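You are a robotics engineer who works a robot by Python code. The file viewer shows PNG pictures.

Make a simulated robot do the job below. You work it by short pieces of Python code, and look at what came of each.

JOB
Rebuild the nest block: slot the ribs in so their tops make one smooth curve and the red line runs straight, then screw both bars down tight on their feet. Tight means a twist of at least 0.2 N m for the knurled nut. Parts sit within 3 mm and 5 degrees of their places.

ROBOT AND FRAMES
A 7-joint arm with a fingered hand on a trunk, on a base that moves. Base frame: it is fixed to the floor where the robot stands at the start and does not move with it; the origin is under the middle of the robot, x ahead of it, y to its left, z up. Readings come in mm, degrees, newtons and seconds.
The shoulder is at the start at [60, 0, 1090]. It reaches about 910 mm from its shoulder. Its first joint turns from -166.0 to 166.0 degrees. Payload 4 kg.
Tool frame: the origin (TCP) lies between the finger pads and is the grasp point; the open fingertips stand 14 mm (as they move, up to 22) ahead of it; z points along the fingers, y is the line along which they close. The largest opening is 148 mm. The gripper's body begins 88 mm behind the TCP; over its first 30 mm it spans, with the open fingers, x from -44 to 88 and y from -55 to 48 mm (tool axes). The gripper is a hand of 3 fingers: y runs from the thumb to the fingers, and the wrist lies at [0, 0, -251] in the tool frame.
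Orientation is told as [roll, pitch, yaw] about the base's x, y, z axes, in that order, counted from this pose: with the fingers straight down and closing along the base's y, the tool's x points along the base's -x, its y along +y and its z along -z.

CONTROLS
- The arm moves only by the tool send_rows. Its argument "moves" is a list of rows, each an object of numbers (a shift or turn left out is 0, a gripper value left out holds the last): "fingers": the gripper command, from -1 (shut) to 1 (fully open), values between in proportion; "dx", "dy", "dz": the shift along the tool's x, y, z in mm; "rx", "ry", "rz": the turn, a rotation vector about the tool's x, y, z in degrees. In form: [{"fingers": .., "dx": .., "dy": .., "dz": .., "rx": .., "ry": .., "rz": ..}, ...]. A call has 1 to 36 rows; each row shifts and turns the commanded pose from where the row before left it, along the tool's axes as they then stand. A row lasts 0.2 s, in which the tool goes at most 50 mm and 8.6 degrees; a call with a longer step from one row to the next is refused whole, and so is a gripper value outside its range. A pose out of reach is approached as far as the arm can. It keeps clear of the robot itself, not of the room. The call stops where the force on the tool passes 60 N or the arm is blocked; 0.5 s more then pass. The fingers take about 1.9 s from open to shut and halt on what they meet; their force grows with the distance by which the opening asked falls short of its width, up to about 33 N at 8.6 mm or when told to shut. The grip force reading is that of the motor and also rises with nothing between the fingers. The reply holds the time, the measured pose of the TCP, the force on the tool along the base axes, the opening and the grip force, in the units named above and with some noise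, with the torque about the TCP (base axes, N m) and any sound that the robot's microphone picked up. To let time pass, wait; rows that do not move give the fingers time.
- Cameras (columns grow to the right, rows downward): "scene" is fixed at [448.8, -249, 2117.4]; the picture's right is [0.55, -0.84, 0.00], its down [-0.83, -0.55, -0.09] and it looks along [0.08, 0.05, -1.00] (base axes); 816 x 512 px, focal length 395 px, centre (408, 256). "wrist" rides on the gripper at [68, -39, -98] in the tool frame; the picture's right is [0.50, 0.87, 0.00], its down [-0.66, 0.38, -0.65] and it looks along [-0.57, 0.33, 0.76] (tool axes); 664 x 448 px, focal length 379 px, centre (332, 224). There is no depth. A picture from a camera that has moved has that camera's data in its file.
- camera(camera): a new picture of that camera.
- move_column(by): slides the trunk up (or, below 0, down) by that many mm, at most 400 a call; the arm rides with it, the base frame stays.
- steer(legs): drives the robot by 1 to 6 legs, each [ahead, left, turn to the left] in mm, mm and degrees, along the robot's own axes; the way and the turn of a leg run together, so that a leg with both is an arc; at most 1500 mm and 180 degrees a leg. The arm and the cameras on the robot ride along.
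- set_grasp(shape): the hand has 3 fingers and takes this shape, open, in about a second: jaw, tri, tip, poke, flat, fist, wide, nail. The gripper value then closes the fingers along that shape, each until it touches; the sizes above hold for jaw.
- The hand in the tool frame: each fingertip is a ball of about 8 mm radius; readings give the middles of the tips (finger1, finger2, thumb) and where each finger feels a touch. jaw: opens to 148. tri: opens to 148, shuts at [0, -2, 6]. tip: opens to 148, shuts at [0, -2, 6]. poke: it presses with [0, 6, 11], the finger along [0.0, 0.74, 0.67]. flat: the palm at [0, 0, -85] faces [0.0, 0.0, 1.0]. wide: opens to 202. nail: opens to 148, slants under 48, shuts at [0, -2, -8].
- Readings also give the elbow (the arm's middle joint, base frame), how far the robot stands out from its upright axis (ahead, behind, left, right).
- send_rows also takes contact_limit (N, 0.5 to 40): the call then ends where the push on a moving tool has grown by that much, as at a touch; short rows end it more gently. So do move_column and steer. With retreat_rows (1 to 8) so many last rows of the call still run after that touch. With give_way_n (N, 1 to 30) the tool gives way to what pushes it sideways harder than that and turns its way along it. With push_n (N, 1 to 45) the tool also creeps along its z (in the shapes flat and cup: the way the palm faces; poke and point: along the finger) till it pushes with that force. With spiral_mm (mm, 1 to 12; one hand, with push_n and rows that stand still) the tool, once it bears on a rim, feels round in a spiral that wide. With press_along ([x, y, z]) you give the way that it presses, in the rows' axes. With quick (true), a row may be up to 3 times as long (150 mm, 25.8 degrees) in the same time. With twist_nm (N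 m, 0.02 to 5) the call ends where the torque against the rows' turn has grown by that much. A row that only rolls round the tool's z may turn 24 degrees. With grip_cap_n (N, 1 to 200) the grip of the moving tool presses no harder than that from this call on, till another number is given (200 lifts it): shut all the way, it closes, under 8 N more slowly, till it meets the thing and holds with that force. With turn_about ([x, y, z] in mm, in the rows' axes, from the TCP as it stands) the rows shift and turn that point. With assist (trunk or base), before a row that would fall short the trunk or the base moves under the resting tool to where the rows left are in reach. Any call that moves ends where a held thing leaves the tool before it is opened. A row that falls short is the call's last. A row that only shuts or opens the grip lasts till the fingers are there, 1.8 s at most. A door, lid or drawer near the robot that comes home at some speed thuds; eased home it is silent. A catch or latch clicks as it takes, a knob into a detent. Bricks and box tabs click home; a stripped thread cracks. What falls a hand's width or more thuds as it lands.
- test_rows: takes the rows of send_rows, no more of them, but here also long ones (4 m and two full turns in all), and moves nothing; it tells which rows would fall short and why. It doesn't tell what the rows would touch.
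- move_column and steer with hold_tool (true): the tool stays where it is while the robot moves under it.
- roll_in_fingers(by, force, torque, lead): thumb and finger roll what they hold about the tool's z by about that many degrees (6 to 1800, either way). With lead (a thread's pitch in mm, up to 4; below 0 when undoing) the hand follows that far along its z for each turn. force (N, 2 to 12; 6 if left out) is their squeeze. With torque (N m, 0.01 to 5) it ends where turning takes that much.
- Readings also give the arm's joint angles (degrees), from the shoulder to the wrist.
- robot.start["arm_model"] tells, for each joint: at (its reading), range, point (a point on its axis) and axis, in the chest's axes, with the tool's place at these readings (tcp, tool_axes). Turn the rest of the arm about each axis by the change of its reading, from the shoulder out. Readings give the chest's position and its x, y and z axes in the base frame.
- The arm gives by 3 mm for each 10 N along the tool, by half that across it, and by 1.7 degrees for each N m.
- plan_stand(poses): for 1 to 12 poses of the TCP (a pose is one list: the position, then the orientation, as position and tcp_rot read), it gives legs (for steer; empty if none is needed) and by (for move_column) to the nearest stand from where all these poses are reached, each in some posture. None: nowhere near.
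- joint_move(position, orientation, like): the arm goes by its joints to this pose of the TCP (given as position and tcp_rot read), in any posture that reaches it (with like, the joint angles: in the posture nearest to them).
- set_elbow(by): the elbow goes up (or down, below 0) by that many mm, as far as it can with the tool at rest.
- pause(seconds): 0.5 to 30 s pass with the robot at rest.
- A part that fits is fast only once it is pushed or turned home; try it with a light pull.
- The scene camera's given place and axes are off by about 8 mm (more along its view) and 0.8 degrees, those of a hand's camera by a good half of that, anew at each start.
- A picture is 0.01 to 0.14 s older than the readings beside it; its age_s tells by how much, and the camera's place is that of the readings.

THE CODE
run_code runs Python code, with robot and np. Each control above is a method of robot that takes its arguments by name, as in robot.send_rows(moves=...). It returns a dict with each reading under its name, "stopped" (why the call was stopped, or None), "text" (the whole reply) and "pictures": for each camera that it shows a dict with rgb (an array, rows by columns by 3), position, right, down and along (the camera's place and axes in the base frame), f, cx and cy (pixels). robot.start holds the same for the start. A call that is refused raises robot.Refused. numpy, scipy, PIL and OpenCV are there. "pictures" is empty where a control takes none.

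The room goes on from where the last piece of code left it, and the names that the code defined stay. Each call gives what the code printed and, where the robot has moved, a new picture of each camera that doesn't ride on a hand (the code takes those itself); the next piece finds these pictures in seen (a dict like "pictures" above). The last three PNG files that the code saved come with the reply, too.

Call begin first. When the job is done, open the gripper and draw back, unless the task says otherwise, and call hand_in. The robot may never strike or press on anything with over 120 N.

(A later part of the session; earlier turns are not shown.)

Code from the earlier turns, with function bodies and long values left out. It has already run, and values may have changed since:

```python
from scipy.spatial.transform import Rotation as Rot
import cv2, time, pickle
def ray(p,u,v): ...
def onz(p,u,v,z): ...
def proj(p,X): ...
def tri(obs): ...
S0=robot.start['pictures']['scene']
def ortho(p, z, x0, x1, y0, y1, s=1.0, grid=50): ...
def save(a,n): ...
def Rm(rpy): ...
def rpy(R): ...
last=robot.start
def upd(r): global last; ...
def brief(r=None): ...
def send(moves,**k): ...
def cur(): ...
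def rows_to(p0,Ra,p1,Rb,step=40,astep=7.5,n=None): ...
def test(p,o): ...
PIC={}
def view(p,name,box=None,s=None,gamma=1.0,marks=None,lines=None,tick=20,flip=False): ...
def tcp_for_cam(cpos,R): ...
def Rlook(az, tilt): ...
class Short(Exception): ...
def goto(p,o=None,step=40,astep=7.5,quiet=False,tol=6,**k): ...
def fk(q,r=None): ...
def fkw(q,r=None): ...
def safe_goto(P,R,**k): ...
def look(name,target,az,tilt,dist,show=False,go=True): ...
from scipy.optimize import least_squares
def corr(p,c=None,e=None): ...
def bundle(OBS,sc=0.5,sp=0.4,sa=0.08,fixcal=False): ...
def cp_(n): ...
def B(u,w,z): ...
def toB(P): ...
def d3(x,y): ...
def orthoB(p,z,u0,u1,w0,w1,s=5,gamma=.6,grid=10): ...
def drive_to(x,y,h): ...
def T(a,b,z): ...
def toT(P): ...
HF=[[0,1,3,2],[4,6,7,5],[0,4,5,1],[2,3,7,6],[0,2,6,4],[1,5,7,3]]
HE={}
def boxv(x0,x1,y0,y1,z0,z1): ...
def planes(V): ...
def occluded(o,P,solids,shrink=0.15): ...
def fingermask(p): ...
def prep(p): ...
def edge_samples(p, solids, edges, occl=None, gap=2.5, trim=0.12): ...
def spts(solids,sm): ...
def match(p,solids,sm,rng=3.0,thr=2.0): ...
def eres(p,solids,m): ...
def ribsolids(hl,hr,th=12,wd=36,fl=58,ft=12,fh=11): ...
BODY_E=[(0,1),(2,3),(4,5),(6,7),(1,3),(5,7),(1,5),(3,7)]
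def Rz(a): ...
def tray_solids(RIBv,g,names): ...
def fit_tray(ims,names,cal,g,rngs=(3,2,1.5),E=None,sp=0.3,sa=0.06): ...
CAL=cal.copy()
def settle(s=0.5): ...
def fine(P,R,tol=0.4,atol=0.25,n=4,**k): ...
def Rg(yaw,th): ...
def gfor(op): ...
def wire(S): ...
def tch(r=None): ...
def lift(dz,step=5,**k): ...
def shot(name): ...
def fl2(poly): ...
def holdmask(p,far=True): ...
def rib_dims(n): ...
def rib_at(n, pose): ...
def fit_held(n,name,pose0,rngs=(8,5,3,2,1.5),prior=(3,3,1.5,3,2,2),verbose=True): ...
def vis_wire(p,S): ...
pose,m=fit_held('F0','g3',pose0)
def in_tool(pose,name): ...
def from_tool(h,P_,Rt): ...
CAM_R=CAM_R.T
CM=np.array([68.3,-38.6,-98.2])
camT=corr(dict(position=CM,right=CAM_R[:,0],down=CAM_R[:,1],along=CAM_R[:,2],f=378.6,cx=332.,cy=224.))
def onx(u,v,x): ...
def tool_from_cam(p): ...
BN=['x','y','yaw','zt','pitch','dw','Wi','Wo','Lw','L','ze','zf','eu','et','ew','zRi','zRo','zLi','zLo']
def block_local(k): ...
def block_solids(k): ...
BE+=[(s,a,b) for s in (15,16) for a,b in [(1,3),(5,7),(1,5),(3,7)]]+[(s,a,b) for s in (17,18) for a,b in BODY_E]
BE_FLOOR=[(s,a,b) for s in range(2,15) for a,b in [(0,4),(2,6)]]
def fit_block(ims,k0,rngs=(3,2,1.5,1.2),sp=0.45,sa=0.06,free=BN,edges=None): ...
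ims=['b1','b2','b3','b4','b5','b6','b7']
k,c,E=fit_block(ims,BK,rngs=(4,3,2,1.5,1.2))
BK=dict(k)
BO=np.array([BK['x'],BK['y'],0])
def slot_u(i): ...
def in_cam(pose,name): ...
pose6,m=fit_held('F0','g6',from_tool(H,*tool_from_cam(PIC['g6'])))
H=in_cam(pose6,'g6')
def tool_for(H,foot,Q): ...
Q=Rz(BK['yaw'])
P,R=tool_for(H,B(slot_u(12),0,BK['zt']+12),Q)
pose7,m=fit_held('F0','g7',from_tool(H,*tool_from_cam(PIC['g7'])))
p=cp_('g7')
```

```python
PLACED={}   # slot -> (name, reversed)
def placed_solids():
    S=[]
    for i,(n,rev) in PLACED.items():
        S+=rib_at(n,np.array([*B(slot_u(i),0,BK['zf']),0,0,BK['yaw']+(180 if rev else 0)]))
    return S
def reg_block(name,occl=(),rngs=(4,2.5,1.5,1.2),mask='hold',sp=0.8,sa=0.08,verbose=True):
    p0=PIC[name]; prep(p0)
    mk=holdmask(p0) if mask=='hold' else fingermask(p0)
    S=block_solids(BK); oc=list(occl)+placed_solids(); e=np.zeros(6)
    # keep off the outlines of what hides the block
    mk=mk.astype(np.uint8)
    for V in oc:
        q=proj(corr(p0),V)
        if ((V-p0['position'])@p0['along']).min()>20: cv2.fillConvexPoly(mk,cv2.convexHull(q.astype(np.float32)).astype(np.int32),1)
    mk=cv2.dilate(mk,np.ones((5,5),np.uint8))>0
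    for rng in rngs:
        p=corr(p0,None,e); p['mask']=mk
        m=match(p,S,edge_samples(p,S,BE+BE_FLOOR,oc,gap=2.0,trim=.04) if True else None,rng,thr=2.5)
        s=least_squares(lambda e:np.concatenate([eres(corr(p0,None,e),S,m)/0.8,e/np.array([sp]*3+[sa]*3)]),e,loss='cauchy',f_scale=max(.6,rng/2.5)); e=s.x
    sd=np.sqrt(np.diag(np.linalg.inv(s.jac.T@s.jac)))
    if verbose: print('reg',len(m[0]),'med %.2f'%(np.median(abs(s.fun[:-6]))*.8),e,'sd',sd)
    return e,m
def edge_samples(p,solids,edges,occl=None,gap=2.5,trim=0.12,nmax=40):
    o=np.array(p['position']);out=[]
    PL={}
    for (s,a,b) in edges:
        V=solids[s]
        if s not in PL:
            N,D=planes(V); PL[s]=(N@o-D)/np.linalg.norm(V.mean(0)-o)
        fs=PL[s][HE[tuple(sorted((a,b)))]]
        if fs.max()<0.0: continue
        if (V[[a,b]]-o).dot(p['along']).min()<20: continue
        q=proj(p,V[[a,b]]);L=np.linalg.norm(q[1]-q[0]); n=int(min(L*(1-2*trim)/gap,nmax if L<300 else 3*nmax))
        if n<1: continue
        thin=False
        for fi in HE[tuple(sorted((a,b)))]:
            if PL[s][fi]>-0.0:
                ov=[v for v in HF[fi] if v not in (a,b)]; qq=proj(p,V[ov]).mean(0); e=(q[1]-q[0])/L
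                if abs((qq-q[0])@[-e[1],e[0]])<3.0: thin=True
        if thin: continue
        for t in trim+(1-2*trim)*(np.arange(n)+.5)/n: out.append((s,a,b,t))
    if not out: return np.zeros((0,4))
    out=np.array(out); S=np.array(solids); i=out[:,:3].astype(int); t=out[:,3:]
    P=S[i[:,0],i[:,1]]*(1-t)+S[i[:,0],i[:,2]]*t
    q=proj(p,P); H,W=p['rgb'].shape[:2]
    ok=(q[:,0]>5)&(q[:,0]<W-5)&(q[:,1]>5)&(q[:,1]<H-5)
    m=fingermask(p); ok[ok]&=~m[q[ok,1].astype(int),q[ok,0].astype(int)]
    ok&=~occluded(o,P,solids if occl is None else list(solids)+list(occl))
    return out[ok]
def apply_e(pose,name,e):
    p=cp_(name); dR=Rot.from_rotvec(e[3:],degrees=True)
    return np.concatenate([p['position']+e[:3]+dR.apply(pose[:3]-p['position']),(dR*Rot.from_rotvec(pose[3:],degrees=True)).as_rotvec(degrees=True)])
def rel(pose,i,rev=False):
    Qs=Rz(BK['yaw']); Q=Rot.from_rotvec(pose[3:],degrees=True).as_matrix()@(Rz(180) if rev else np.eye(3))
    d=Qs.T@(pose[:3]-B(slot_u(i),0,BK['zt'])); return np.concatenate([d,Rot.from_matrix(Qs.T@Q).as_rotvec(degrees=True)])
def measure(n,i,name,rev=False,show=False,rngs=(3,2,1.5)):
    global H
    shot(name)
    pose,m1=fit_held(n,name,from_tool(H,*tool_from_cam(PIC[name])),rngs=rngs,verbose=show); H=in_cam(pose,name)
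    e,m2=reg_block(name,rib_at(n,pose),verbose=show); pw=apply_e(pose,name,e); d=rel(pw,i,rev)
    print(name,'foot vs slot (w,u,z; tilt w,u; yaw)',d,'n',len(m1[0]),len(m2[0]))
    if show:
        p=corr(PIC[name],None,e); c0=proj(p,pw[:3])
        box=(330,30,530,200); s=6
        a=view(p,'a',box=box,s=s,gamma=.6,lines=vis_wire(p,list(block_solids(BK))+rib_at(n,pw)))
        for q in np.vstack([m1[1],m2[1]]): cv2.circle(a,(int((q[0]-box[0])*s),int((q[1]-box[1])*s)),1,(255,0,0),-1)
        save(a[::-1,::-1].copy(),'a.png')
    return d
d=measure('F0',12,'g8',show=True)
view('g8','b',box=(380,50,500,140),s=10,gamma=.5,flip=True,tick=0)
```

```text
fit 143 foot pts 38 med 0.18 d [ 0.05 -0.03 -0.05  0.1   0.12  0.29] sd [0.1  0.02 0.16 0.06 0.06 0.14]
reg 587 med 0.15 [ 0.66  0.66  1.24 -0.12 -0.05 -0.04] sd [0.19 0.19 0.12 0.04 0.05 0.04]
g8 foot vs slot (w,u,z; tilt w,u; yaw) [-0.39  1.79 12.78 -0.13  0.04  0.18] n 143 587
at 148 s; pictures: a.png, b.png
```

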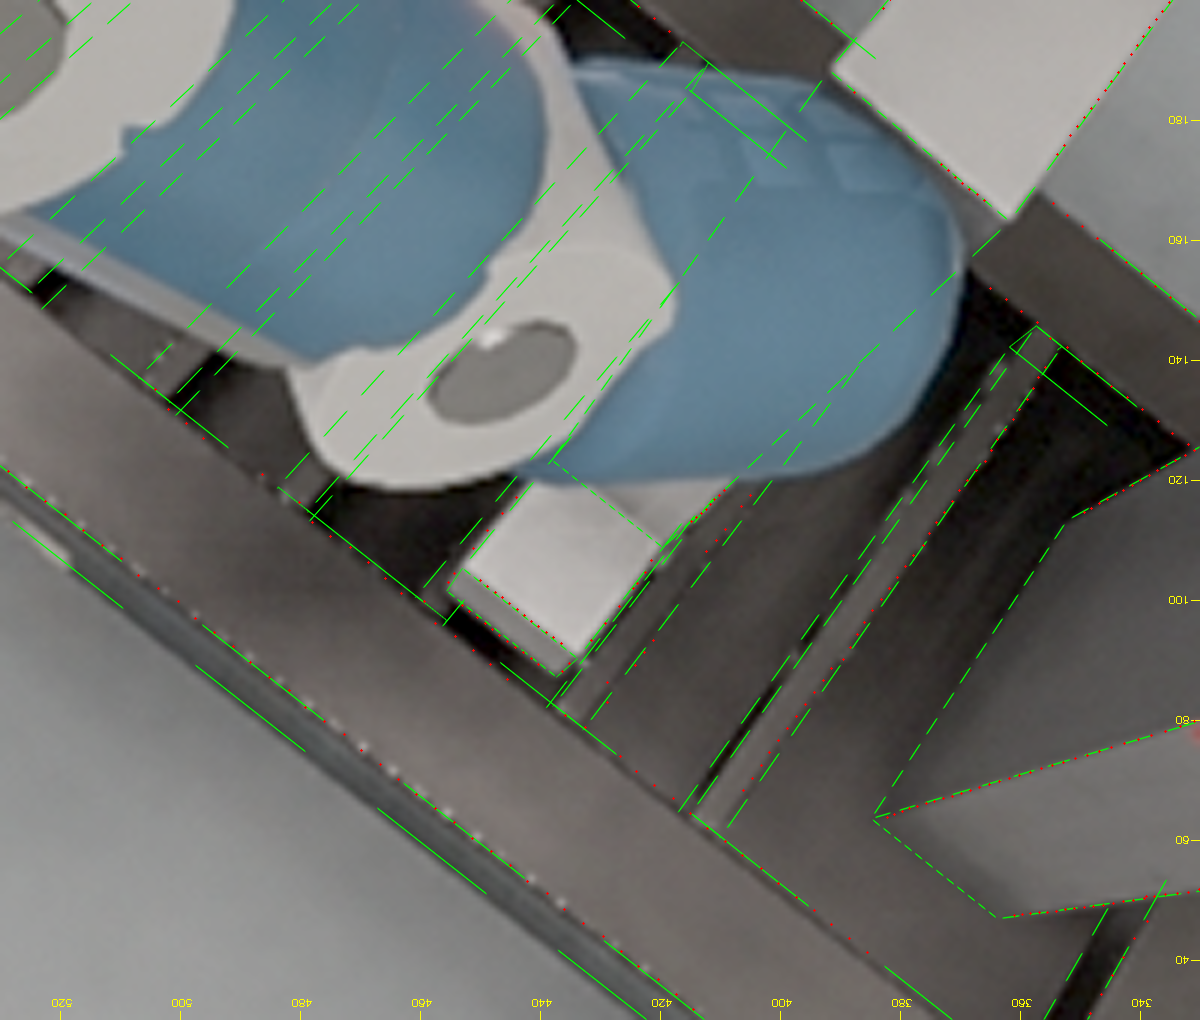

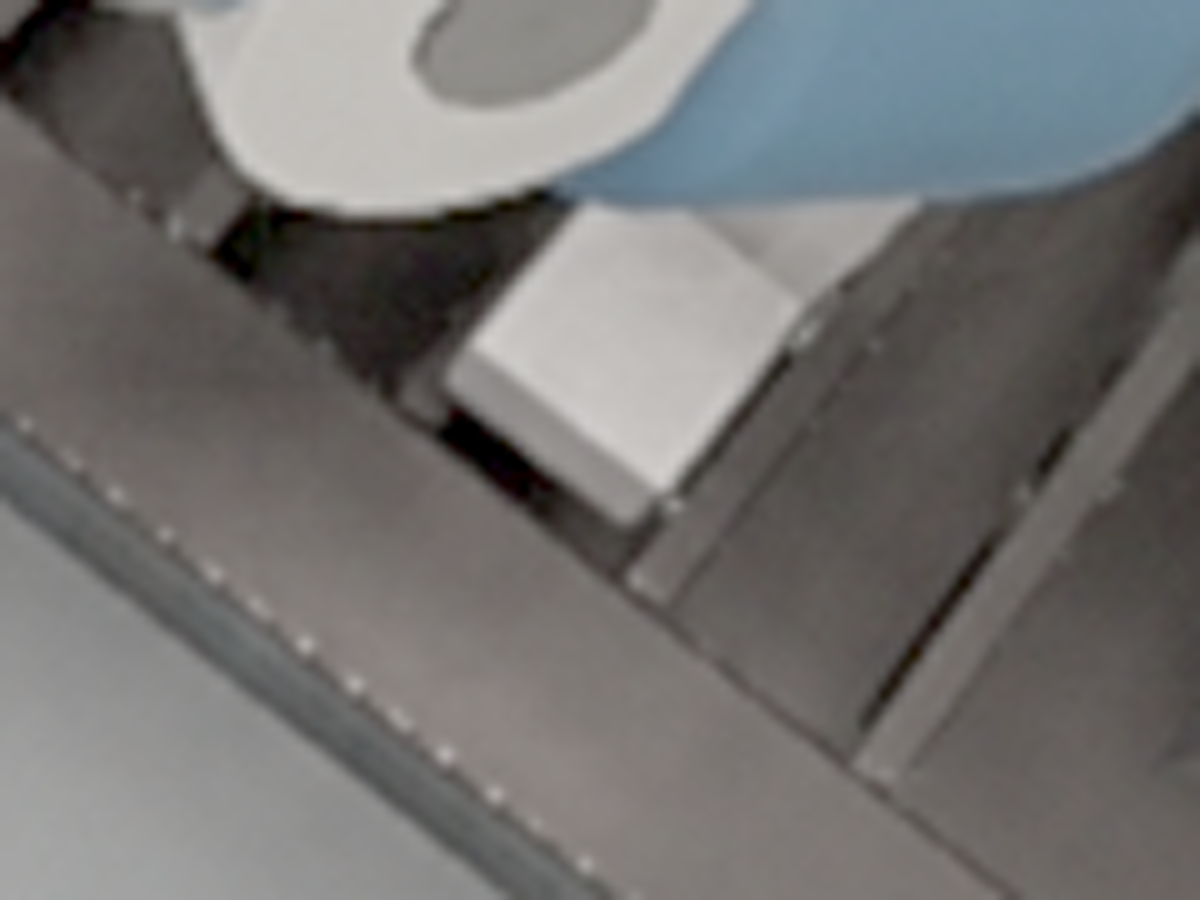

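```python
def nudge(dv,rv=(0,0,0),name=None,step=3,astep=1.5,hold=0,**k):
    # dv, rv in block axes (w,u,z); the turn is about the foot's bottom middle
    Pt,Rt=tool_from_cam(PIC[name]) if name else cur()
    Qs=Rz(BK['yaw']); foot=Pt+Rt@H[0]
    dR=Rot.from_rotvec(Qs@np.array(rv,float),degrees=True).as_matrix()
    P1=foot+Qs@np.array(dv,float)+dR@(Pt-foot)
    rows=rows_to(Pt,Rt,P1,dR@Rt,step,astep)+[{}]*hold
    return send(rows,**k)
nm='g8'
for j,zt in enumerate([4,3,3,3]):
    nudge([-d[0],-d[1],zt-d[2]],-d[3:] if j==0 else (0,0,0),nm); settle(); nm='h%d'%j
    d=measure('F0',12,nm)
```

```text
h0 foot vs slot (w,u,z; tilt w,u; yaw) [-0.18  0.1   4.56 -0.14  0.04  0.08] n 140 591
h1 foot vs slot (w,u,z; tilt w,u; yaw) [-0.01  0.16  3.75 -0.12  0.03  0.09] n 140 600
h2 foot vs slot (w,u,z; tilt w,u; yaw) [ 0.1   0.12  3.11 -0.13  0.04  0.05] n 139 598
h3 foot vs slot (w,u,z; tilt w,u; yaw) [ 0.1   0.11  3.12 -0.14  0.03  0.1 ] n 142 605
at 152 s; pictures: scene
```

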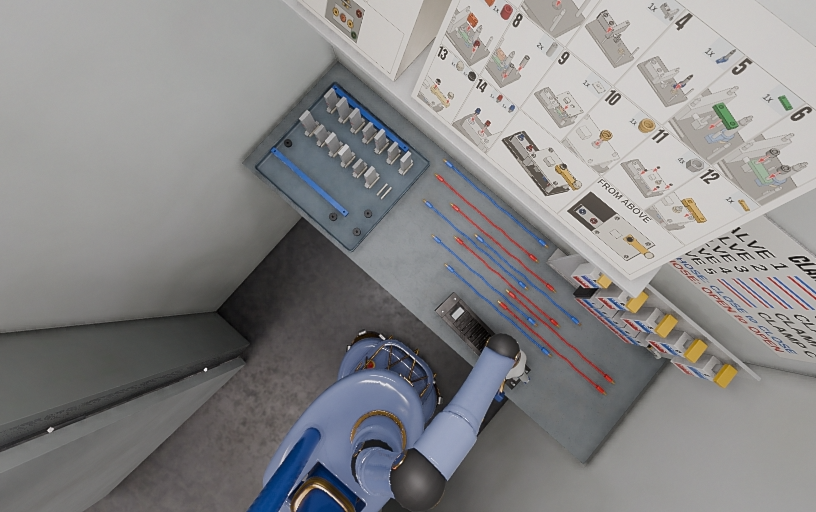

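```python
r=nudge([-d[0],-d[1],-7],name=nm,step=1,contact_limit=2.5); brief(); settle(1); print(last.get('mean force'),tch())
nm='h4'; d=measure('F0',12,nm)
view(nm,'b',box=(380,50,500,140),s=8,gamma=.5,flip=True,tick=0)
```

```text
t 154.2 pos [427.8, -600.5, 981.5] rot [-25.5, -0.2, -12.6] F [0.0, -1.7, -1.9] T [-0.05, -0.03, -0.01] open 33.4 gf 0.0 stop None
[0.04, 0.1, -1.26] ['touch: [[18.2, 13.6, 5.8], [-17.5, 12.8, 5.8], -]']
h4 foot vs slot (w,u,z; tilt w,u; yaw) [-0.26  0.11 -4.25 -0.93 -0.03  0.52] n 138 584
at 155 s; pictures: scene, b.png
```

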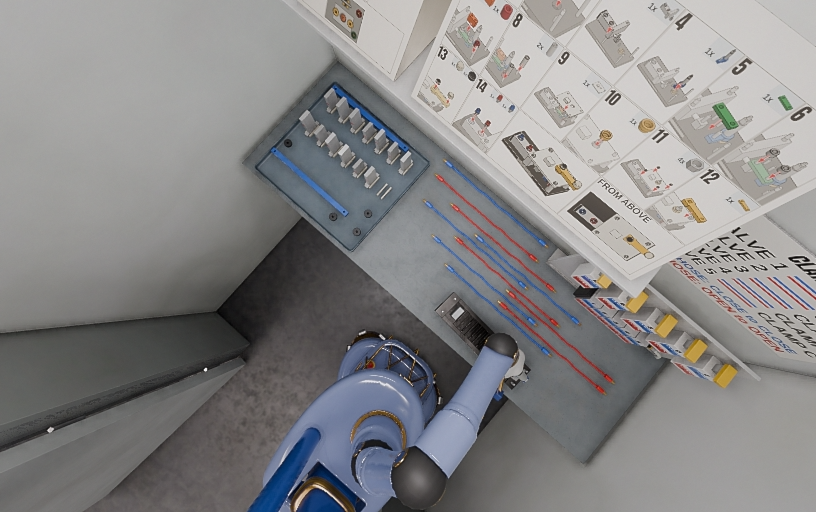

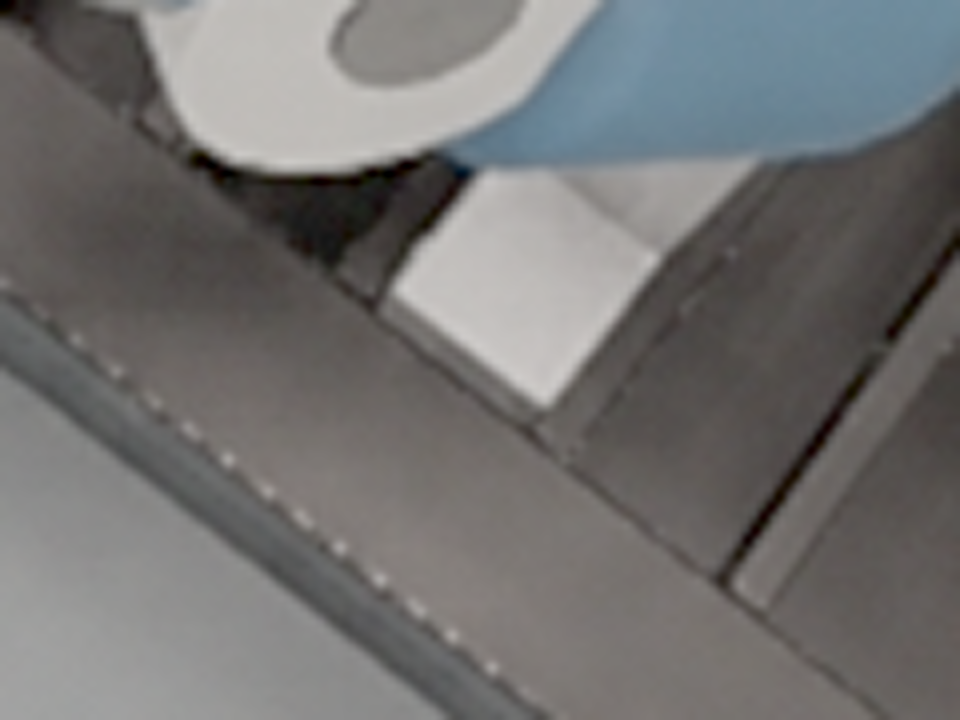

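```python
def toolB(name,rev=False):
    p=corr(PIC[name]); e,_=reg_block(name,rib_at('F0',from_tool(H,*tool_from_cam(PIC[name]))),verbose=False)
    return toB(p['position']+e[:3]),e
print(toolB('h3'),toolB('h4'))
r=nudge([0,-0.7,-7],name=nm,step=1,contact_limit=3); brief(); settle(1); print(last.get('mean force'),tch())
nm='h5'; d=measure('F0',12,nm); print(toolB('h5'))
```

```text
(array([ -69.24,  -67.66, 1095.05]), array([ 1.15,  1.4 ,  0.47, -0.2 , -0.01, -0.13])) (array([ -68.08,  -68.08, 1087.61]), array([-0.11, -0.27,  1.44, -0.11, -0.  , -0.01]))
t 157.2 pos [429.2, -600.7, 977.0] rot [-25.3, -0.3, -12.6] F [-1.3, 0.4, 0.6] T [0.02, 0.0, 0.04] open 33.4 gf 0.0 stop stopped in row 7: the force on the tool changed by as much as was asked; the commanded pose now lies on the row's line, as far along as the tool got
[-0.51, 0.0, 0.94] ['touch: [[18.1, 13.2, 5.7], [-18.2, 12.8, 6.5], -]']
h5 foot vs slot (w,u,z; tilt w,u; yaw) [ 0.34  0.26 -7.64 -0.4   0.15  0.34] n 142 578
(array([ -68.89,  -67.05, 1084.08]), array([ 0.92,  0.51,  1.6 , -0.07, -0.06, -0.1 ]))
at 158 s; pictures: scene
```

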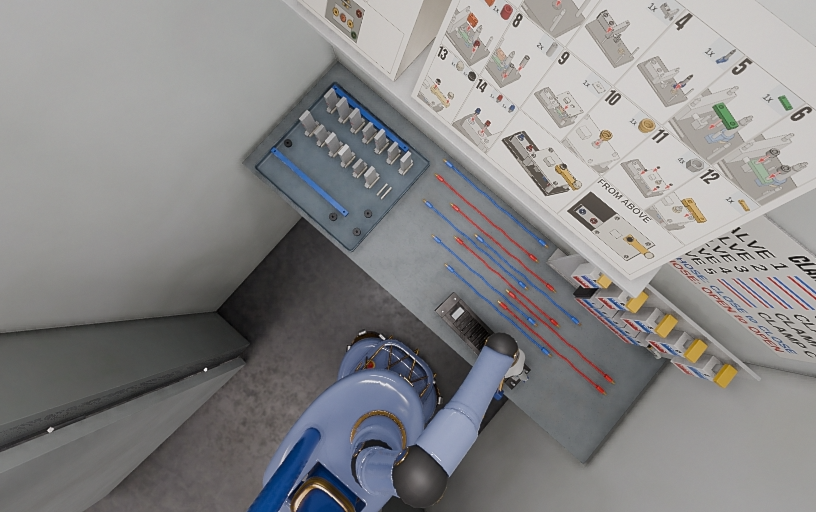

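```python
send([{'fingers':gfor(42)}]); send([{'fingers':gfor(56)}]); settle(); print(last['fingertips'],tch(),last['mean force'])
lift(45,10); PLACED[12]=('F0',False); settle()
shot('p1'); e,_=reg_block('p1'); p=corr(PIC['p1'],None,e)
view(p,'a',flip=True,gamma=.7,lines=vis_wire(p,placed_solids()))
```

```text
[[23.1, 19.9, 4.4], [-22.2, 19.9, 3.8], [0.0, -36.2, 6.1]] ['touch: [[17.2, 19.7, 3.9], [-18.2, 20.0, 3.3], -]'] [-1.04, 0.28, 2.46]
reg 350 med 0.14 [-0.1   1.23  0.3  -0.09  0.01 -0.04] sd [0.22 0.31 0.2  0.06 0.05 0.05]
at 163 s; pictures: scene, a.png
```

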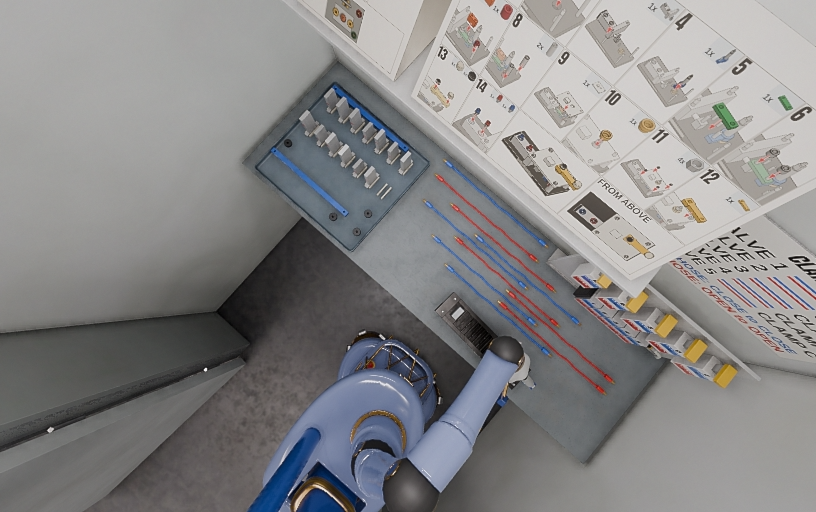

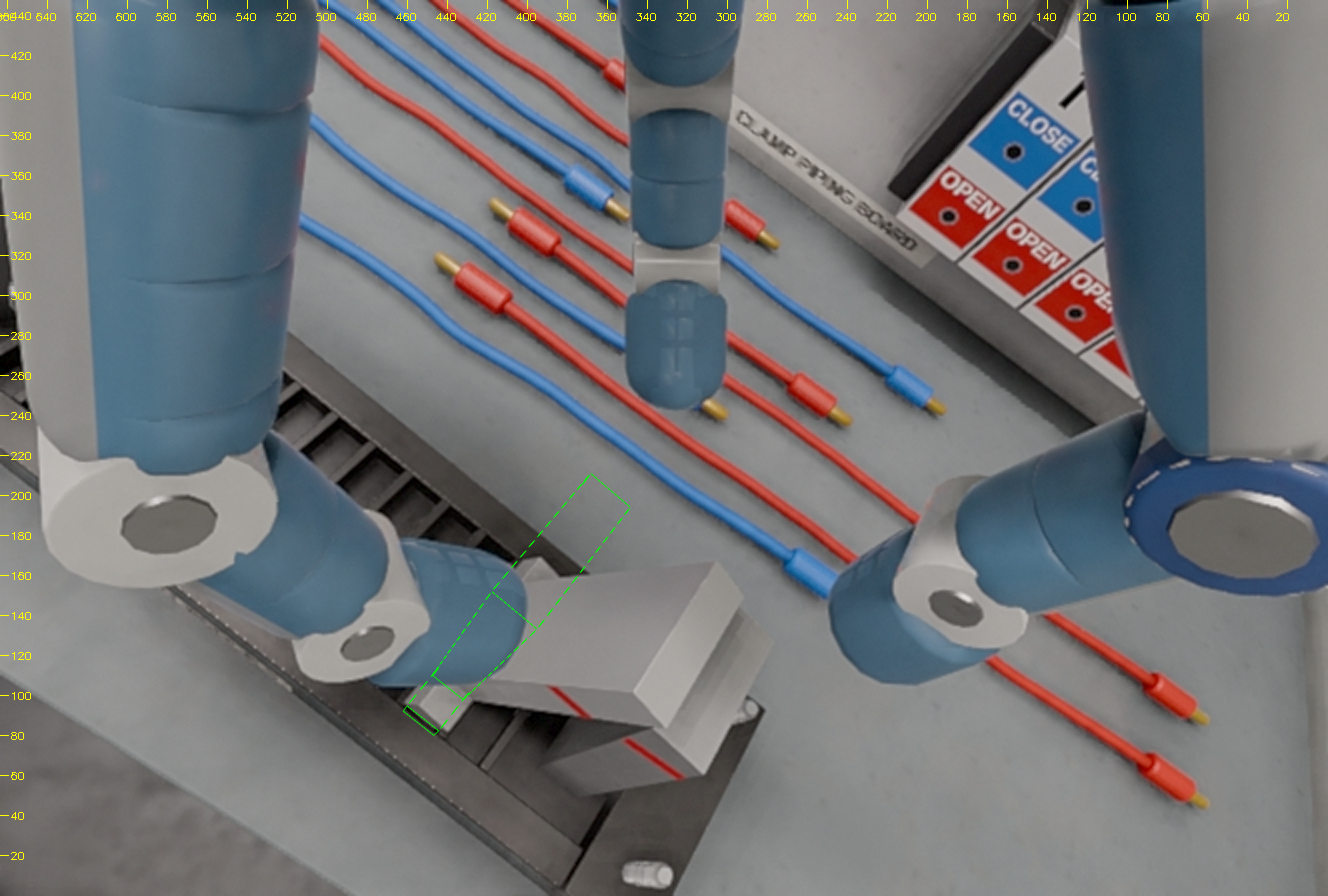

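```python
del PLACED[12]
print(last['text'])
lift(30,10); send([{'fingers':1}]); 
look('q1',B(-85,10,900),-13,35,290)
look('q2',B(-85,10,900),-13,60,290)
a=view('q1','a',box=(220,100,460,340),gamma=.7,flip=True,s=3); b=view('q2','a',box=(220,100,460,340),gamma=.7,flip=True,s=3)
save(np.hstack([a,b]),'a.png')
```

```text
t: 163.4
position: [426.9, -602.6, 1022.5]
tcp_rot: [-25.6, -0.2, -12.6]
force: [1.0, -0.1, 0.8]
mean force: [0.39, -0.18, 0.48]
torque: [0.03, 0.02, -0.02]
opening: 55.1
gripper_force: 0.2
shape: jaw
fingertips: [[31.6, 19.1, 6.4], [-31.1, 17.6, 6.0], [0.0, -36.2, 6.1]]
joint angles: [3.3, 15.7, -1.4, 108.9, -29.6, 58.9, -73.4]
elbow: [167.5, -433.1, 1400.9]
trunk travel left (down, up): [-523.0, 67.0]
robot x, y, heading: [-16.3, -402.7, -7.8]
stands out: [534.0, 305.0, 309.0, 300.0]
chest position: [-14.0, -400.2, 1088.0]
chest axes: [[0.9909, -0.1346, 0.0], [0.1346, 0.9909, -0.0001], [0.0, 0.0001, 1.0]]
q1 tcp [ 341.07 -586.23 1032.14] low tip 1009.9290405031718
q2 tcp [ 295.63 -575.74  978.21] low tip 951.5036135986028
at 171 s; pictures: scene, a.png
```

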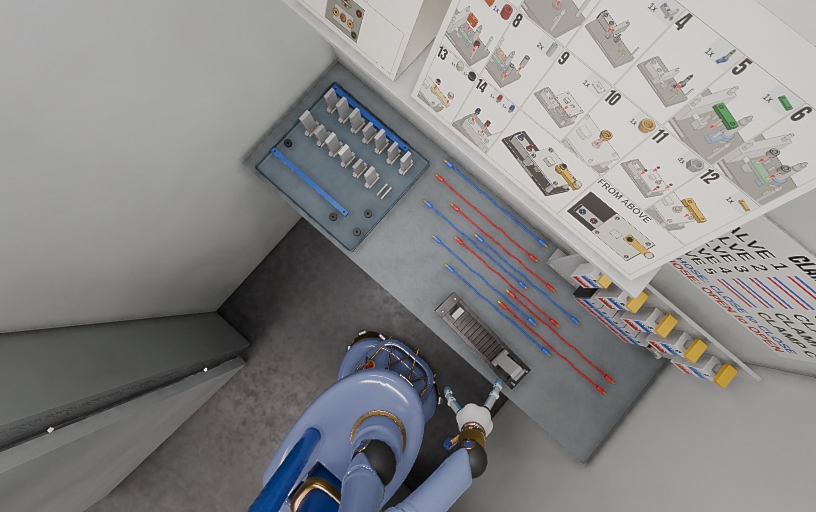

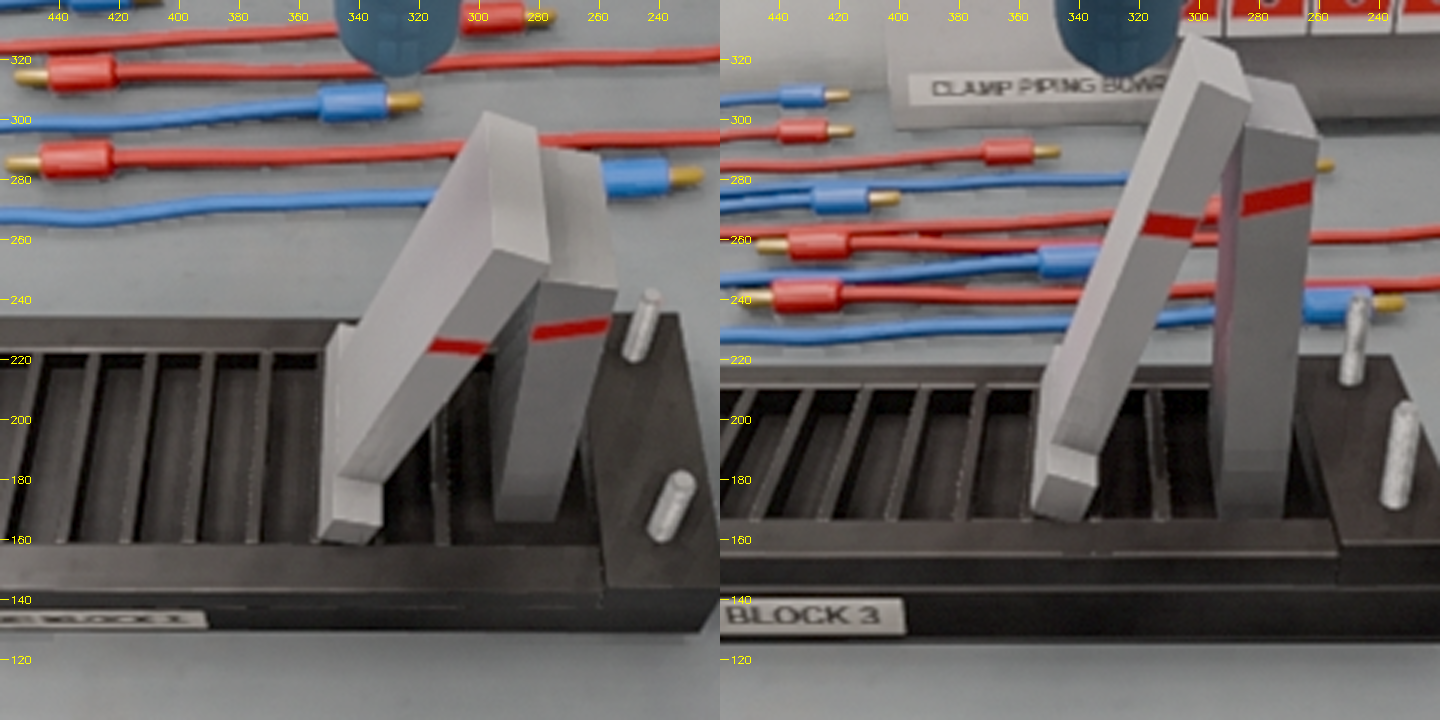

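```python
safe_goto(cur()[0]+[0,0,90],Rlook(-13,45),quiet=True)
R=Rg(BK['yaw'],25); Pp=B(BK['eu'],0,938.5-12); P=Pp-R@np.array([0,14,6.])
safe_goto(P+[0,0,110],R,quiet=True); send([{'fingers':gfor(62)}])
def camfix(P,R,n=2):
    for i in range(n):
        settle(); shot('_'); Pt,Rt=tool_from_cam(PIC['_'])
        if np.linalg.norm(Pt-P)<0.7 and np.degrees(Rot.from_matrix(Rt.T@R).magnitude())<0.2: break
        send(rows_to(Pt,Rt,P,R,15,4))
goto(P+[0,0,35],R,quiet=True); camfix(P+[0,0,35],R)
send(rows_to(P+[0,0,35],R,P,R,7)); brief()
def fstate(tag=''): print(tag,'t',last['t'],'op',last['opening'],'gf',last['gripper_force'],last['fingertips'],last.get('mean force'),tch())
for op in [47,40.5,37,33.5]:
    send([{'fingers':gfor(op)}]); settle(); fstate(op)
for op in [42,56]:
    send([{'fingers':gfor(op)}]); fstate(op); settle(); fstate(op)
settle(2); fstate('wait')
for op in [62,70,80]:
    if not tch(): break
    send([{'fingers':gfor(op)}]); settle(); fstate(op)
```

```text
t 180.4 pos [470.3, -418.0, 938.4] rot [-25.1, -0.2, -12.7] F [-0.7, -0.9, -0.2] T [-0.01, -0.02, -0.02] open 62.3 gf 0.1 stop None
47 t 182.2 op 48.6 gf 0.0 [[28.5, 16.3, 6.2], [-27.9, 16.0, 6.5], [-0.2, -31.9, 5.8]] [-0.39, 0.23, 0.33] []
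40.5 t 183.6 op 40.7 gf 0.0 [[25.6, 15.6, 6.5], [-24.9, 14.2, 7.3], [-0.4, -28.0, 6.8]] [-0.02, -0.07, 0.5] ['touch: [[17.3, 15.4, 7.1], [-18.3, 14.7, 6.1], -]']
37 t 184.8 op 36.5 gf 0.1 [[25.1, 13.6, 7.1], [-25.0, 13.9, 6.6], [-0.6, -25.4, 6.1]] [0.24, 0.32, -0.03] ['touch: [[17.2, 13.7, 7.3], [-18.5, 14.1, 7.6], -]']
33.5 t 186.1 op 34.2 gf 0.0 [[23.5, 13.2, 6.7], [-23.9, 12.9, 7.0], [0.1, -25.4, 6.1]] [0.17, 1.16, 0.6] ['touch: [[18.0, 13.9, 6.8], [-18.0, 13.1, 7.0], -]']
42 t 186.9 op 42.1 gf 0.1 [[24.8, 14.2, 4.7], [-26.2, 15.4, 6.2], [-0.2, -29.1, 7.1]] [0.13, -0.4, -0.09] ['touch: [[18.0, 14.2, 4.9], [-17.7, 15.0, 5.8], -]']
42 t 187.5 op 42.2 gf 0.1 [[25.4, 15.6, 5.8], [-24.7, 15.6, 5.0], [-0.2, -29.1, 7.1]] [-0.48, -1.4, -0.42] ['touch: [[17.5, 15.7, 5.6], [-18.2, 15.0, 5.3], -]']
56 t 188.2 op 55.9 gf 0.0 [[30.9, 18.0, 6.0], [-30.7, 17.8, 6.2], [-0.8, -35.9, 5.4]] [0.3, -0.55, -0.37] []
56 t 188.7 op 55.9 gf 0.1 [[30.9, 18.0, 6.0], [-30.7, 17.8, 6.2], [-0.8, -35.9, 5.4]] [0.03, -0.29, 0.22] []
wait t 190.7 op 55.9 gf 0.1 [[30.9, 18.0, 6.0], [-30.7, 17.8, 6.2], [-0.8, -35.9, 5.4]] [0.25, 0.0, -0.03] []
at 191 s; pictures: scene
```

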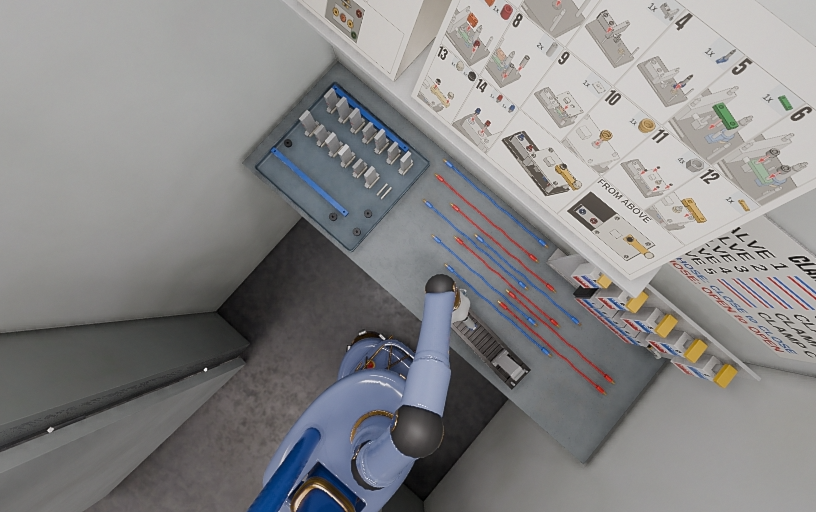

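```python
for op in [44,33.5]:
    send([{'fingers':gfor(op)}]); settle(); fstate(op)
for i in range(3): settle(8); fstate('hold')
for op in [42,56]:
    send([{'fingers':gfor(op)}]); fstate(op); settle(); fstate(op)
settle(2); fstate('wait')
for op in [62,70,80]:
    if not tch(): break
    send([{'fingers':gfor(op)}]); settle(); fstate(op)
```

```text
44 t 192.3 op 42.5 gf 0.1 [[25.4, 14.8, 4.8], [-25.8, 16.2, 6.5], [-0.3, -30.0, 6.0]] [-0.21, 0.06, 0.15] []
33.5 t 193.9 op 33.4 gf 0.0 [[23.6, 14.0, 7.3], [-24.2, 14.1, 7.1], [-0.1, -25.3, 6.3]] [0.33, 0.39, 1.84] ['touch: [[18.5, 14.2, 5.8], [-17.8, 13.7, 7.3], -]']
hold t 201.9 op 33.1 gf 0.0 [[23.1, 13.5, 5.6], [-22.8, 12.9, 6.0], [-0.1, -25.3, 6.3]] [0.37, 1.76, -0.75] ['touch: [[17.5, 12.3, 6.3], [-17.6, 13.6, 6.5], -]']
hold t 209.9 op 33.1 gf 0.1 [[23.1, 13.5, 5.6], [-22.4, 12.6, 5.3], [-0.1, -25.3, 6.3]] [0.25, 2.0, -2.0] ['touch: [[17.9, 13.2, 6.3], [-17.9, 13.0, 6.2], -]']
hold t 217.9 op 33.1 gf 0.1 [[23.1, 13.5, 5.6], [-22.4, 12.6, 5.3], [-0.1, -25.3, 6.3]] [0.09, 1.01, -1.65] ['touch: [[17.6, 13.0, 6.3], [-18.1, 12.4, 6.1], -]']
42 t 219.0 op 40.4 gf 0.1 [[23.5, 14.6, 5.2], [-23.4, 13.7, 5.1], [0.2, -28.2, 5.7]] [-0.71, -0.99, -2.1] ['touch: [[18.1, 13.7, 4.4], [-17.6, 13.7, 4.5], -]']
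42 t 219.6 op 41.1 gf 0.1 [[23.5, 14.6, 5.2], [-23.4, 13.7, 5.1], [0.2, -28.2, 5.7]] [-0.88, -2.75, -2.62] ['touch: [[17.4, 14.1, 5.1], [-17.9, 14.3, 5.5], -]']
56 t 220.8 op 52.2 gf 0.1 [[23.8, 16.5, 3.7], [-23.0, 17.0, 4.6], [-0.4, -36.0, 5.5]] [-1.56, -6.15, -2.39] ['touch: [[18.3, 16.9, 3.3], [-18.8, 17.2, 4.2], -]']
56 t 221.4 op 52.0 gf 0.1 [[24.2, 20.2, 5.6], [-24.5, 18.2, 5.2], [-0.4, -36.0, 5.5]] [-1.1, -4.38, 0.72] ['touch: [[17.5, 20.5, 5.1], [-17.7, 19.0, 4.9], -]']
wait t 223.4 op 54.8 gf 0.0 [[30.8, 17.6, 5.9], [-31.1, 17.7, 6.0], [-0.4, -36.0, 5.5]] [-0.12, -0.18, 0.23] []
at 223 s; pictures: scene
```

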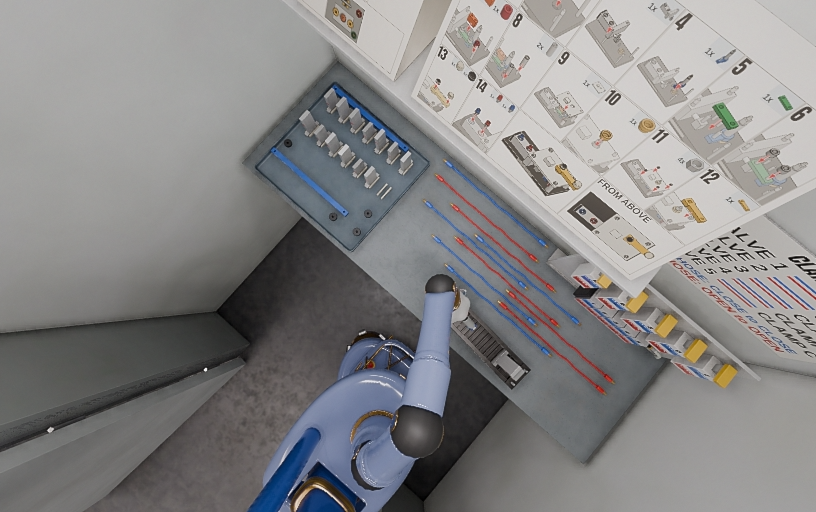

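```python
for op in [44,33.5]:
    send([{'fingers':gfor(op)}]); settle()
settle(20); fstate('hold')
for op in [41,45]:
    send([{'fingers':gfor(op)}]); fstate(op)
    for j in range(4):
        settle(1.5); fstate(op)
        if not tch(): break
for op in [49,56]:
    send([{'fingers':gfor(op)}]); settle(1); fstate(op)
```

```text
hold t 246.6 op 34.2 gf 0.0 [[22.9, 13.8, 6.1], [-21.6, 13.3, 6.5], [-0.4, -25.2, 6.1]] [0.39, 1.92, -1.42] ['touch: [[17.8, 13.7, 5.9], [-18.4, 12.6, 5.2], -]']
41 t 247.5 op 39.9 gf 0.1 [[23.6, 14.2, 4.9], [-22.1, 13.8, 4.3], [0.2, -27.8, 5.9]] [-0.39, -0.38, -2.0] ['touch: [[18.3, 13.6, 4.5], [-18.2, 14.0, 5.4], -]']
41 t 249.0 op 40.4 gf 0.0 [[23.6, 14.2, 4.9], [-22.1, 13.8, 4.3], [0.2, -27.8, 5.9]] [-0.61, -2.39, -1.97] ['touch: [[18.0, 13.8, 4.8], [-18.3, 14.3, 5.0], -]']
41 t 250.5 op 40.3 gf 0.0 [[23.6, 14.2, 4.9], [-22.1, 13.8, 4.3], [0.2, -27.8, 5.9]] [-0.89, -2.47, -1.95] ['touch: [[18.8, 13.9, 4.4], [-18.7, 14.4, 5.0], -]']
41 t 252.0 op 40.3 gf 0.1 [[23.7, 13.1, 6.7], [-22.1, 13.8, 4.3], [0.2, -27.8, 5.9]] [-0.79, -2.64, -1.39] ['touch: [[17.9, 13.5, 6.6], [-17.7, 13.0, 4.5], -]']
41 t 253.5 op 40.5 gf 0.0 [[22.6, 14.3, 5.3], [-22.6, 13.7, 6.1], [0.2, -27.8, 5.9]] [-0.64, -2.44, -0.8] ['touch: [[18.2, 13.9, 6.4], [-17.6, 14.4, 6.6], -]']
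45 t 254.4 op 44.0 gf 0.1 [[23.7, 15.1, 5.2], [-23.9, 14.8, 5.1], [-0.2, -30.5, 5.7]] [-1.02, -2.86, -1.12] ['touch: [[18.3, 15.0, 4.4], [-17.1, 14.9, 5.3], -]']
45 t 255.9 op 44.0 gf 0.1 [[24.0, 14.3, 6.1], [-23.9, 14.8, 5.1], [-0.2, -30.5, 5.7]] [-0.73, -3.03, -0.4] ['touch: [[17.6, 15.3, 6.3], [-17.3, 15.1, 4.9], -]']
45 t 257.4 op 44.2 gf 0.2 [[25.5, 14.4, 6.4], [-25.4, 14.2, 6.1], [-0.2, -30.5, 5.7]] [-0.22, -0.84, 0.64] []
49 t 258.9 op 49.1 gf 0.1 [[28.2, 16.1, 6.3], [-28.6, 16.0, 5.8], [-0.3, -31.6, 5.7]] [-0.11, 0.07, 0.12] []
56 t 260.4 op 55.8 gf 0.0 [[30.4, 18.1, 5.7], [-31.0, 18.1, 6.1], [0.4, -36.0, 6.7]] [-0.01, -0.13, -0.13] []
at 260 s; pictures: scene
```

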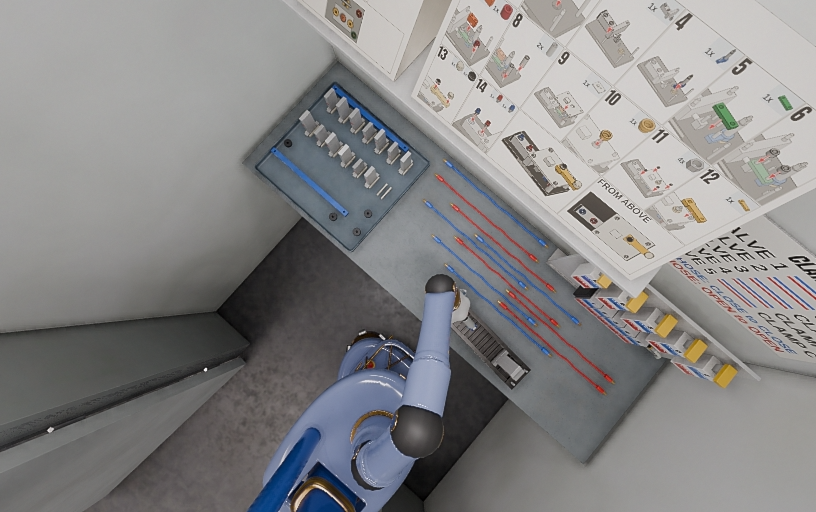

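```python
assert not tch()
lift(110,20)
def fit_multi(n,names,pose0,es,rngs=(6,4,2.5,1.5),oc=(),prior=(4,4,3,5,3,3)):
    Q0=Rot.from_rotvec(pose0[3:],degrees=True)
    mk=lambda x:np.concatenate([pose0[:3]+x[:3],(Q0*Rot.from_rotvec(x[3:],degrees=True)).as_rotvec(degrees=True)])
    ps=[]
    for nm,e in zip(names,es):
        prep(PIC[nm]); fingermask(PIC[nm]); ps.append(corr(PIC[nm],None,e))
    x=np.zeros(6); E_=[(0,a,b) for a,b in BODY_E]+[(1,a,b) for a,b in HE if (a,b) not in [(1,5),(3,7)]]
    for rng in rngs:
        S=rib_at(n,mk(x)); M=[match(p,S,edge_samples(p,S,E_,oc),rng) for p in ps]
        s=least_squares(lambda x:np.concatenate([eres(p,rib_at(n,mk(x)),m)/.5 for p,m in zip(ps,M)]+[x/np.array(prior)]),x,loss='cauchy',f_scale=max(1,rng/1.5)); x=s.x
    print('multi',[len(m[0]) for m in M],'med %.2f'%(np.median(abs(s.fun[:-6]))*.5),x)
    return mk(x)
g=lambda x,y,off:(460-(x-off)/3,340-y/3)
A1,_=tri([(cp_('q1'),*g(493,245,0)),(cp_('q2'),*g(1197,80,720))]); A2,_=tri([(cp_('q1'),*g(331,520,0)),(cp_('q2'),*g(1045,476,720))])
print(toB(A1),toB(A2))
lean=np.degrees(np.arctan2(toB(A2)[0]-toB(A1)[0],A1[2]-A2[2])); print(lean)
Q=Rz(BK['yaw'])@Rot.from_euler('x',lean,degrees=True).as_matrix()
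pose0=np.concatenate([A1-Q@np.array([-18,6,rib_dims('F0')[0]]),Rot.from_matrix(Q).as_rotvec(degrees=True)])
es=[reg_block(nm,rib_at('F0',pose0),mask='open')[0] for nm in ['q1','q2']]
poseL=fit_multi('F0',['q1','q2'],pose0,es,oc=block_solids(BK)); print(rel(poseL,12))
a=[view(corr(PIC[nm],None,e),'a',box=(240,140,400,340),gamma=.7,flip=True,s=4,lines=vis_wire(corr(PIC[nm],None,e),rib_at('F0',poseL))) for nm,e in zip(['q1','q2'],es)]
save(np.hstack(a),'a.png')
```

```text
[-100.56  -16.88  980.97] [-68.14 -28.56 891.8 ]
19.98146914167697
reg 1296 med 0.13 [-0.17  0.34 -0.02 -0.21 -0.05 -0.11] sd [0.38 0.38 0.29 0.06 0.09 0.04]
reg 1205 med 0.16 [ 1.43 -0.13 -0.37  0.08  0.02  0.04] sd [0.19 0.4  0.26 0.05 0.05 0.06]
multi [152, 162] med 0.18 [-0.26 -0.28  0.04 -0.01 -0.18  0.54]
[ 0.92  1.66 -0.04 19.98 -0.27  0.51]
at 262 s; pictures: scene, a.png
```

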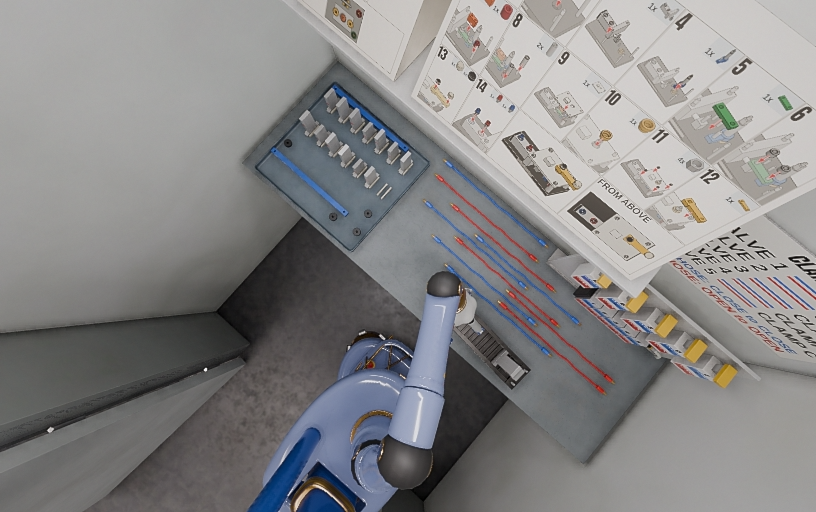

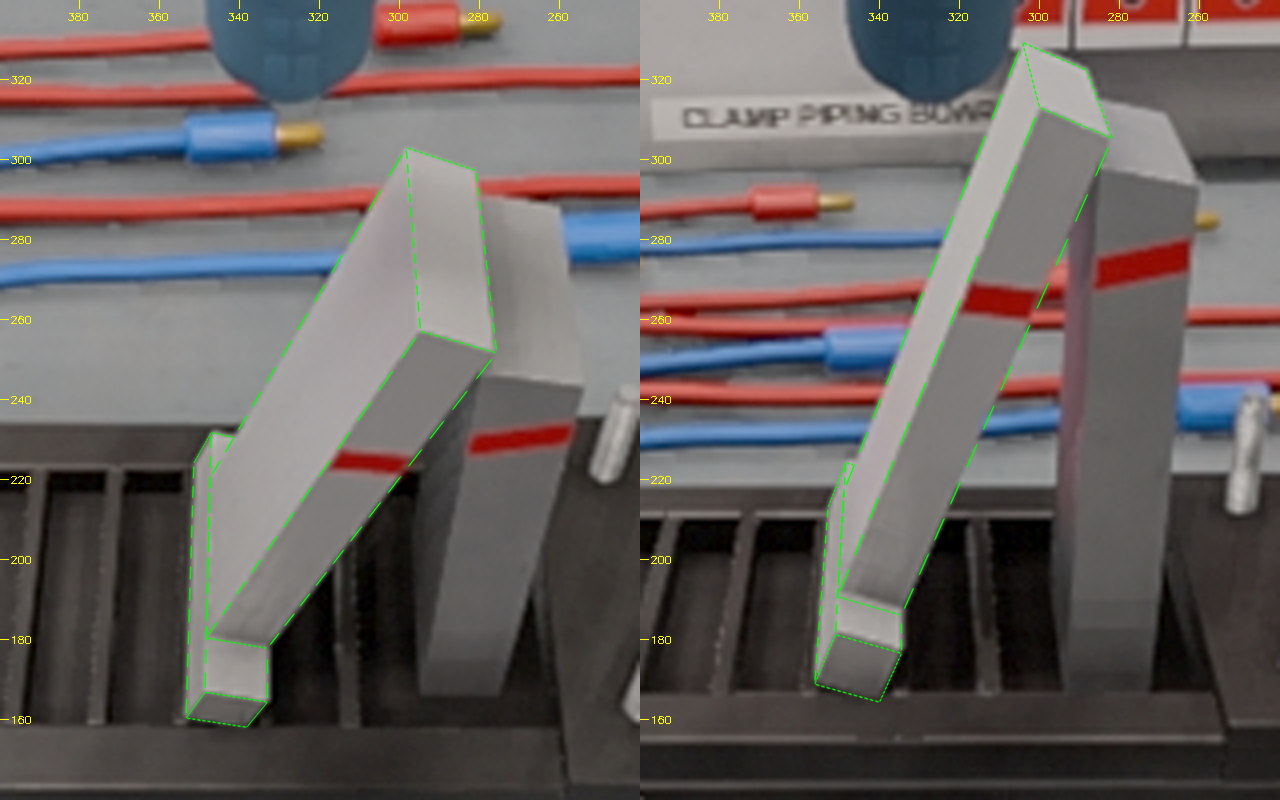

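```python
def grasp_pose(n,pose,th=25,flip=False,depth=11,bias=0):
    Q=Rot.from_rotvec(pose[3:],degrees=True).as_matrix(); hl,hr=rib_dims(n)
    Pp=pose[:3]+Q@np.array([0,bias,(hl+hr)/2-depth]); R=Q@Rg(180 if flip else 0,th)
    return Pp-R@np.array([0,14.5,6.]),R
P,R=grasp_pose('F0',poseL,bias=0.7); print(P,rpy(R))
send([{'fingers':gfor(58)}])
safe_goto(P+[0,0,70],R,quiet=True); goto(P+[0,0,35],R,quiet=True); settle(); shot('r0')
e,_=reg_block('r0',rib_at('F0',poseL))
def tool_true(name,e):
    Pt,Rt=tool_from_cam(PIC[name]); p=cp_(name); dR=Rot.from_rotvec(e[3:],degrees=True).as_matrix()
    return p['position']+e[:3]+dR@(Pt-p['position']),dR@Rt
Pt,Rt=tool_true('r0',e); print(Pt-P)
send(rows_to(Pt,Rt,P+[0,0,25],R,7,2)+rows_to(P+[0,0,25],R,P,R,5)); settle(); fstate()
shot('r1'); e,_=reg_block('r1',rib_at('F0',poseL)); Pt,Rt=tool_true('r1',e); print(Pt-P)
p=corr(PIC['r1'],None,e); view(p,'a',box=(200,40,520,300),flip=True,gamma=.7,lines=vis_wire(p,rib_at('F0',poseL)),marks=[Pt+Rt@np.array(t) for t in last['fingertips']])
```

```text
[ 420.89 -636.09  975.8 ] [ -5.03  -0.36 -12.58]
reg 448 med 0.15 [ 0.37 -0.04  0.24 -0.05  0.08  0.03] sd [0.22 0.17 0.24 0.05 0.06 0.04]
[ 0.54  0.45 37.41]
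 t 267.5 op 57.6 gf 0.0 [[32.0, 19.0, 6.0], [-31.5, 18.3, 5.6], [-0.2, -37.5, 5.6]] [-0.28, 0.01, 0.17] []
reg 522 med 0.16 [ 0.31  0.26  0.22  0.03 -0.01 -0.05] sd [0.14 0.12 0.18 0.04 0.04 0.04]
[-0.37 -0.46  0.81]
at 267 s; pictures: scene, a.png
```

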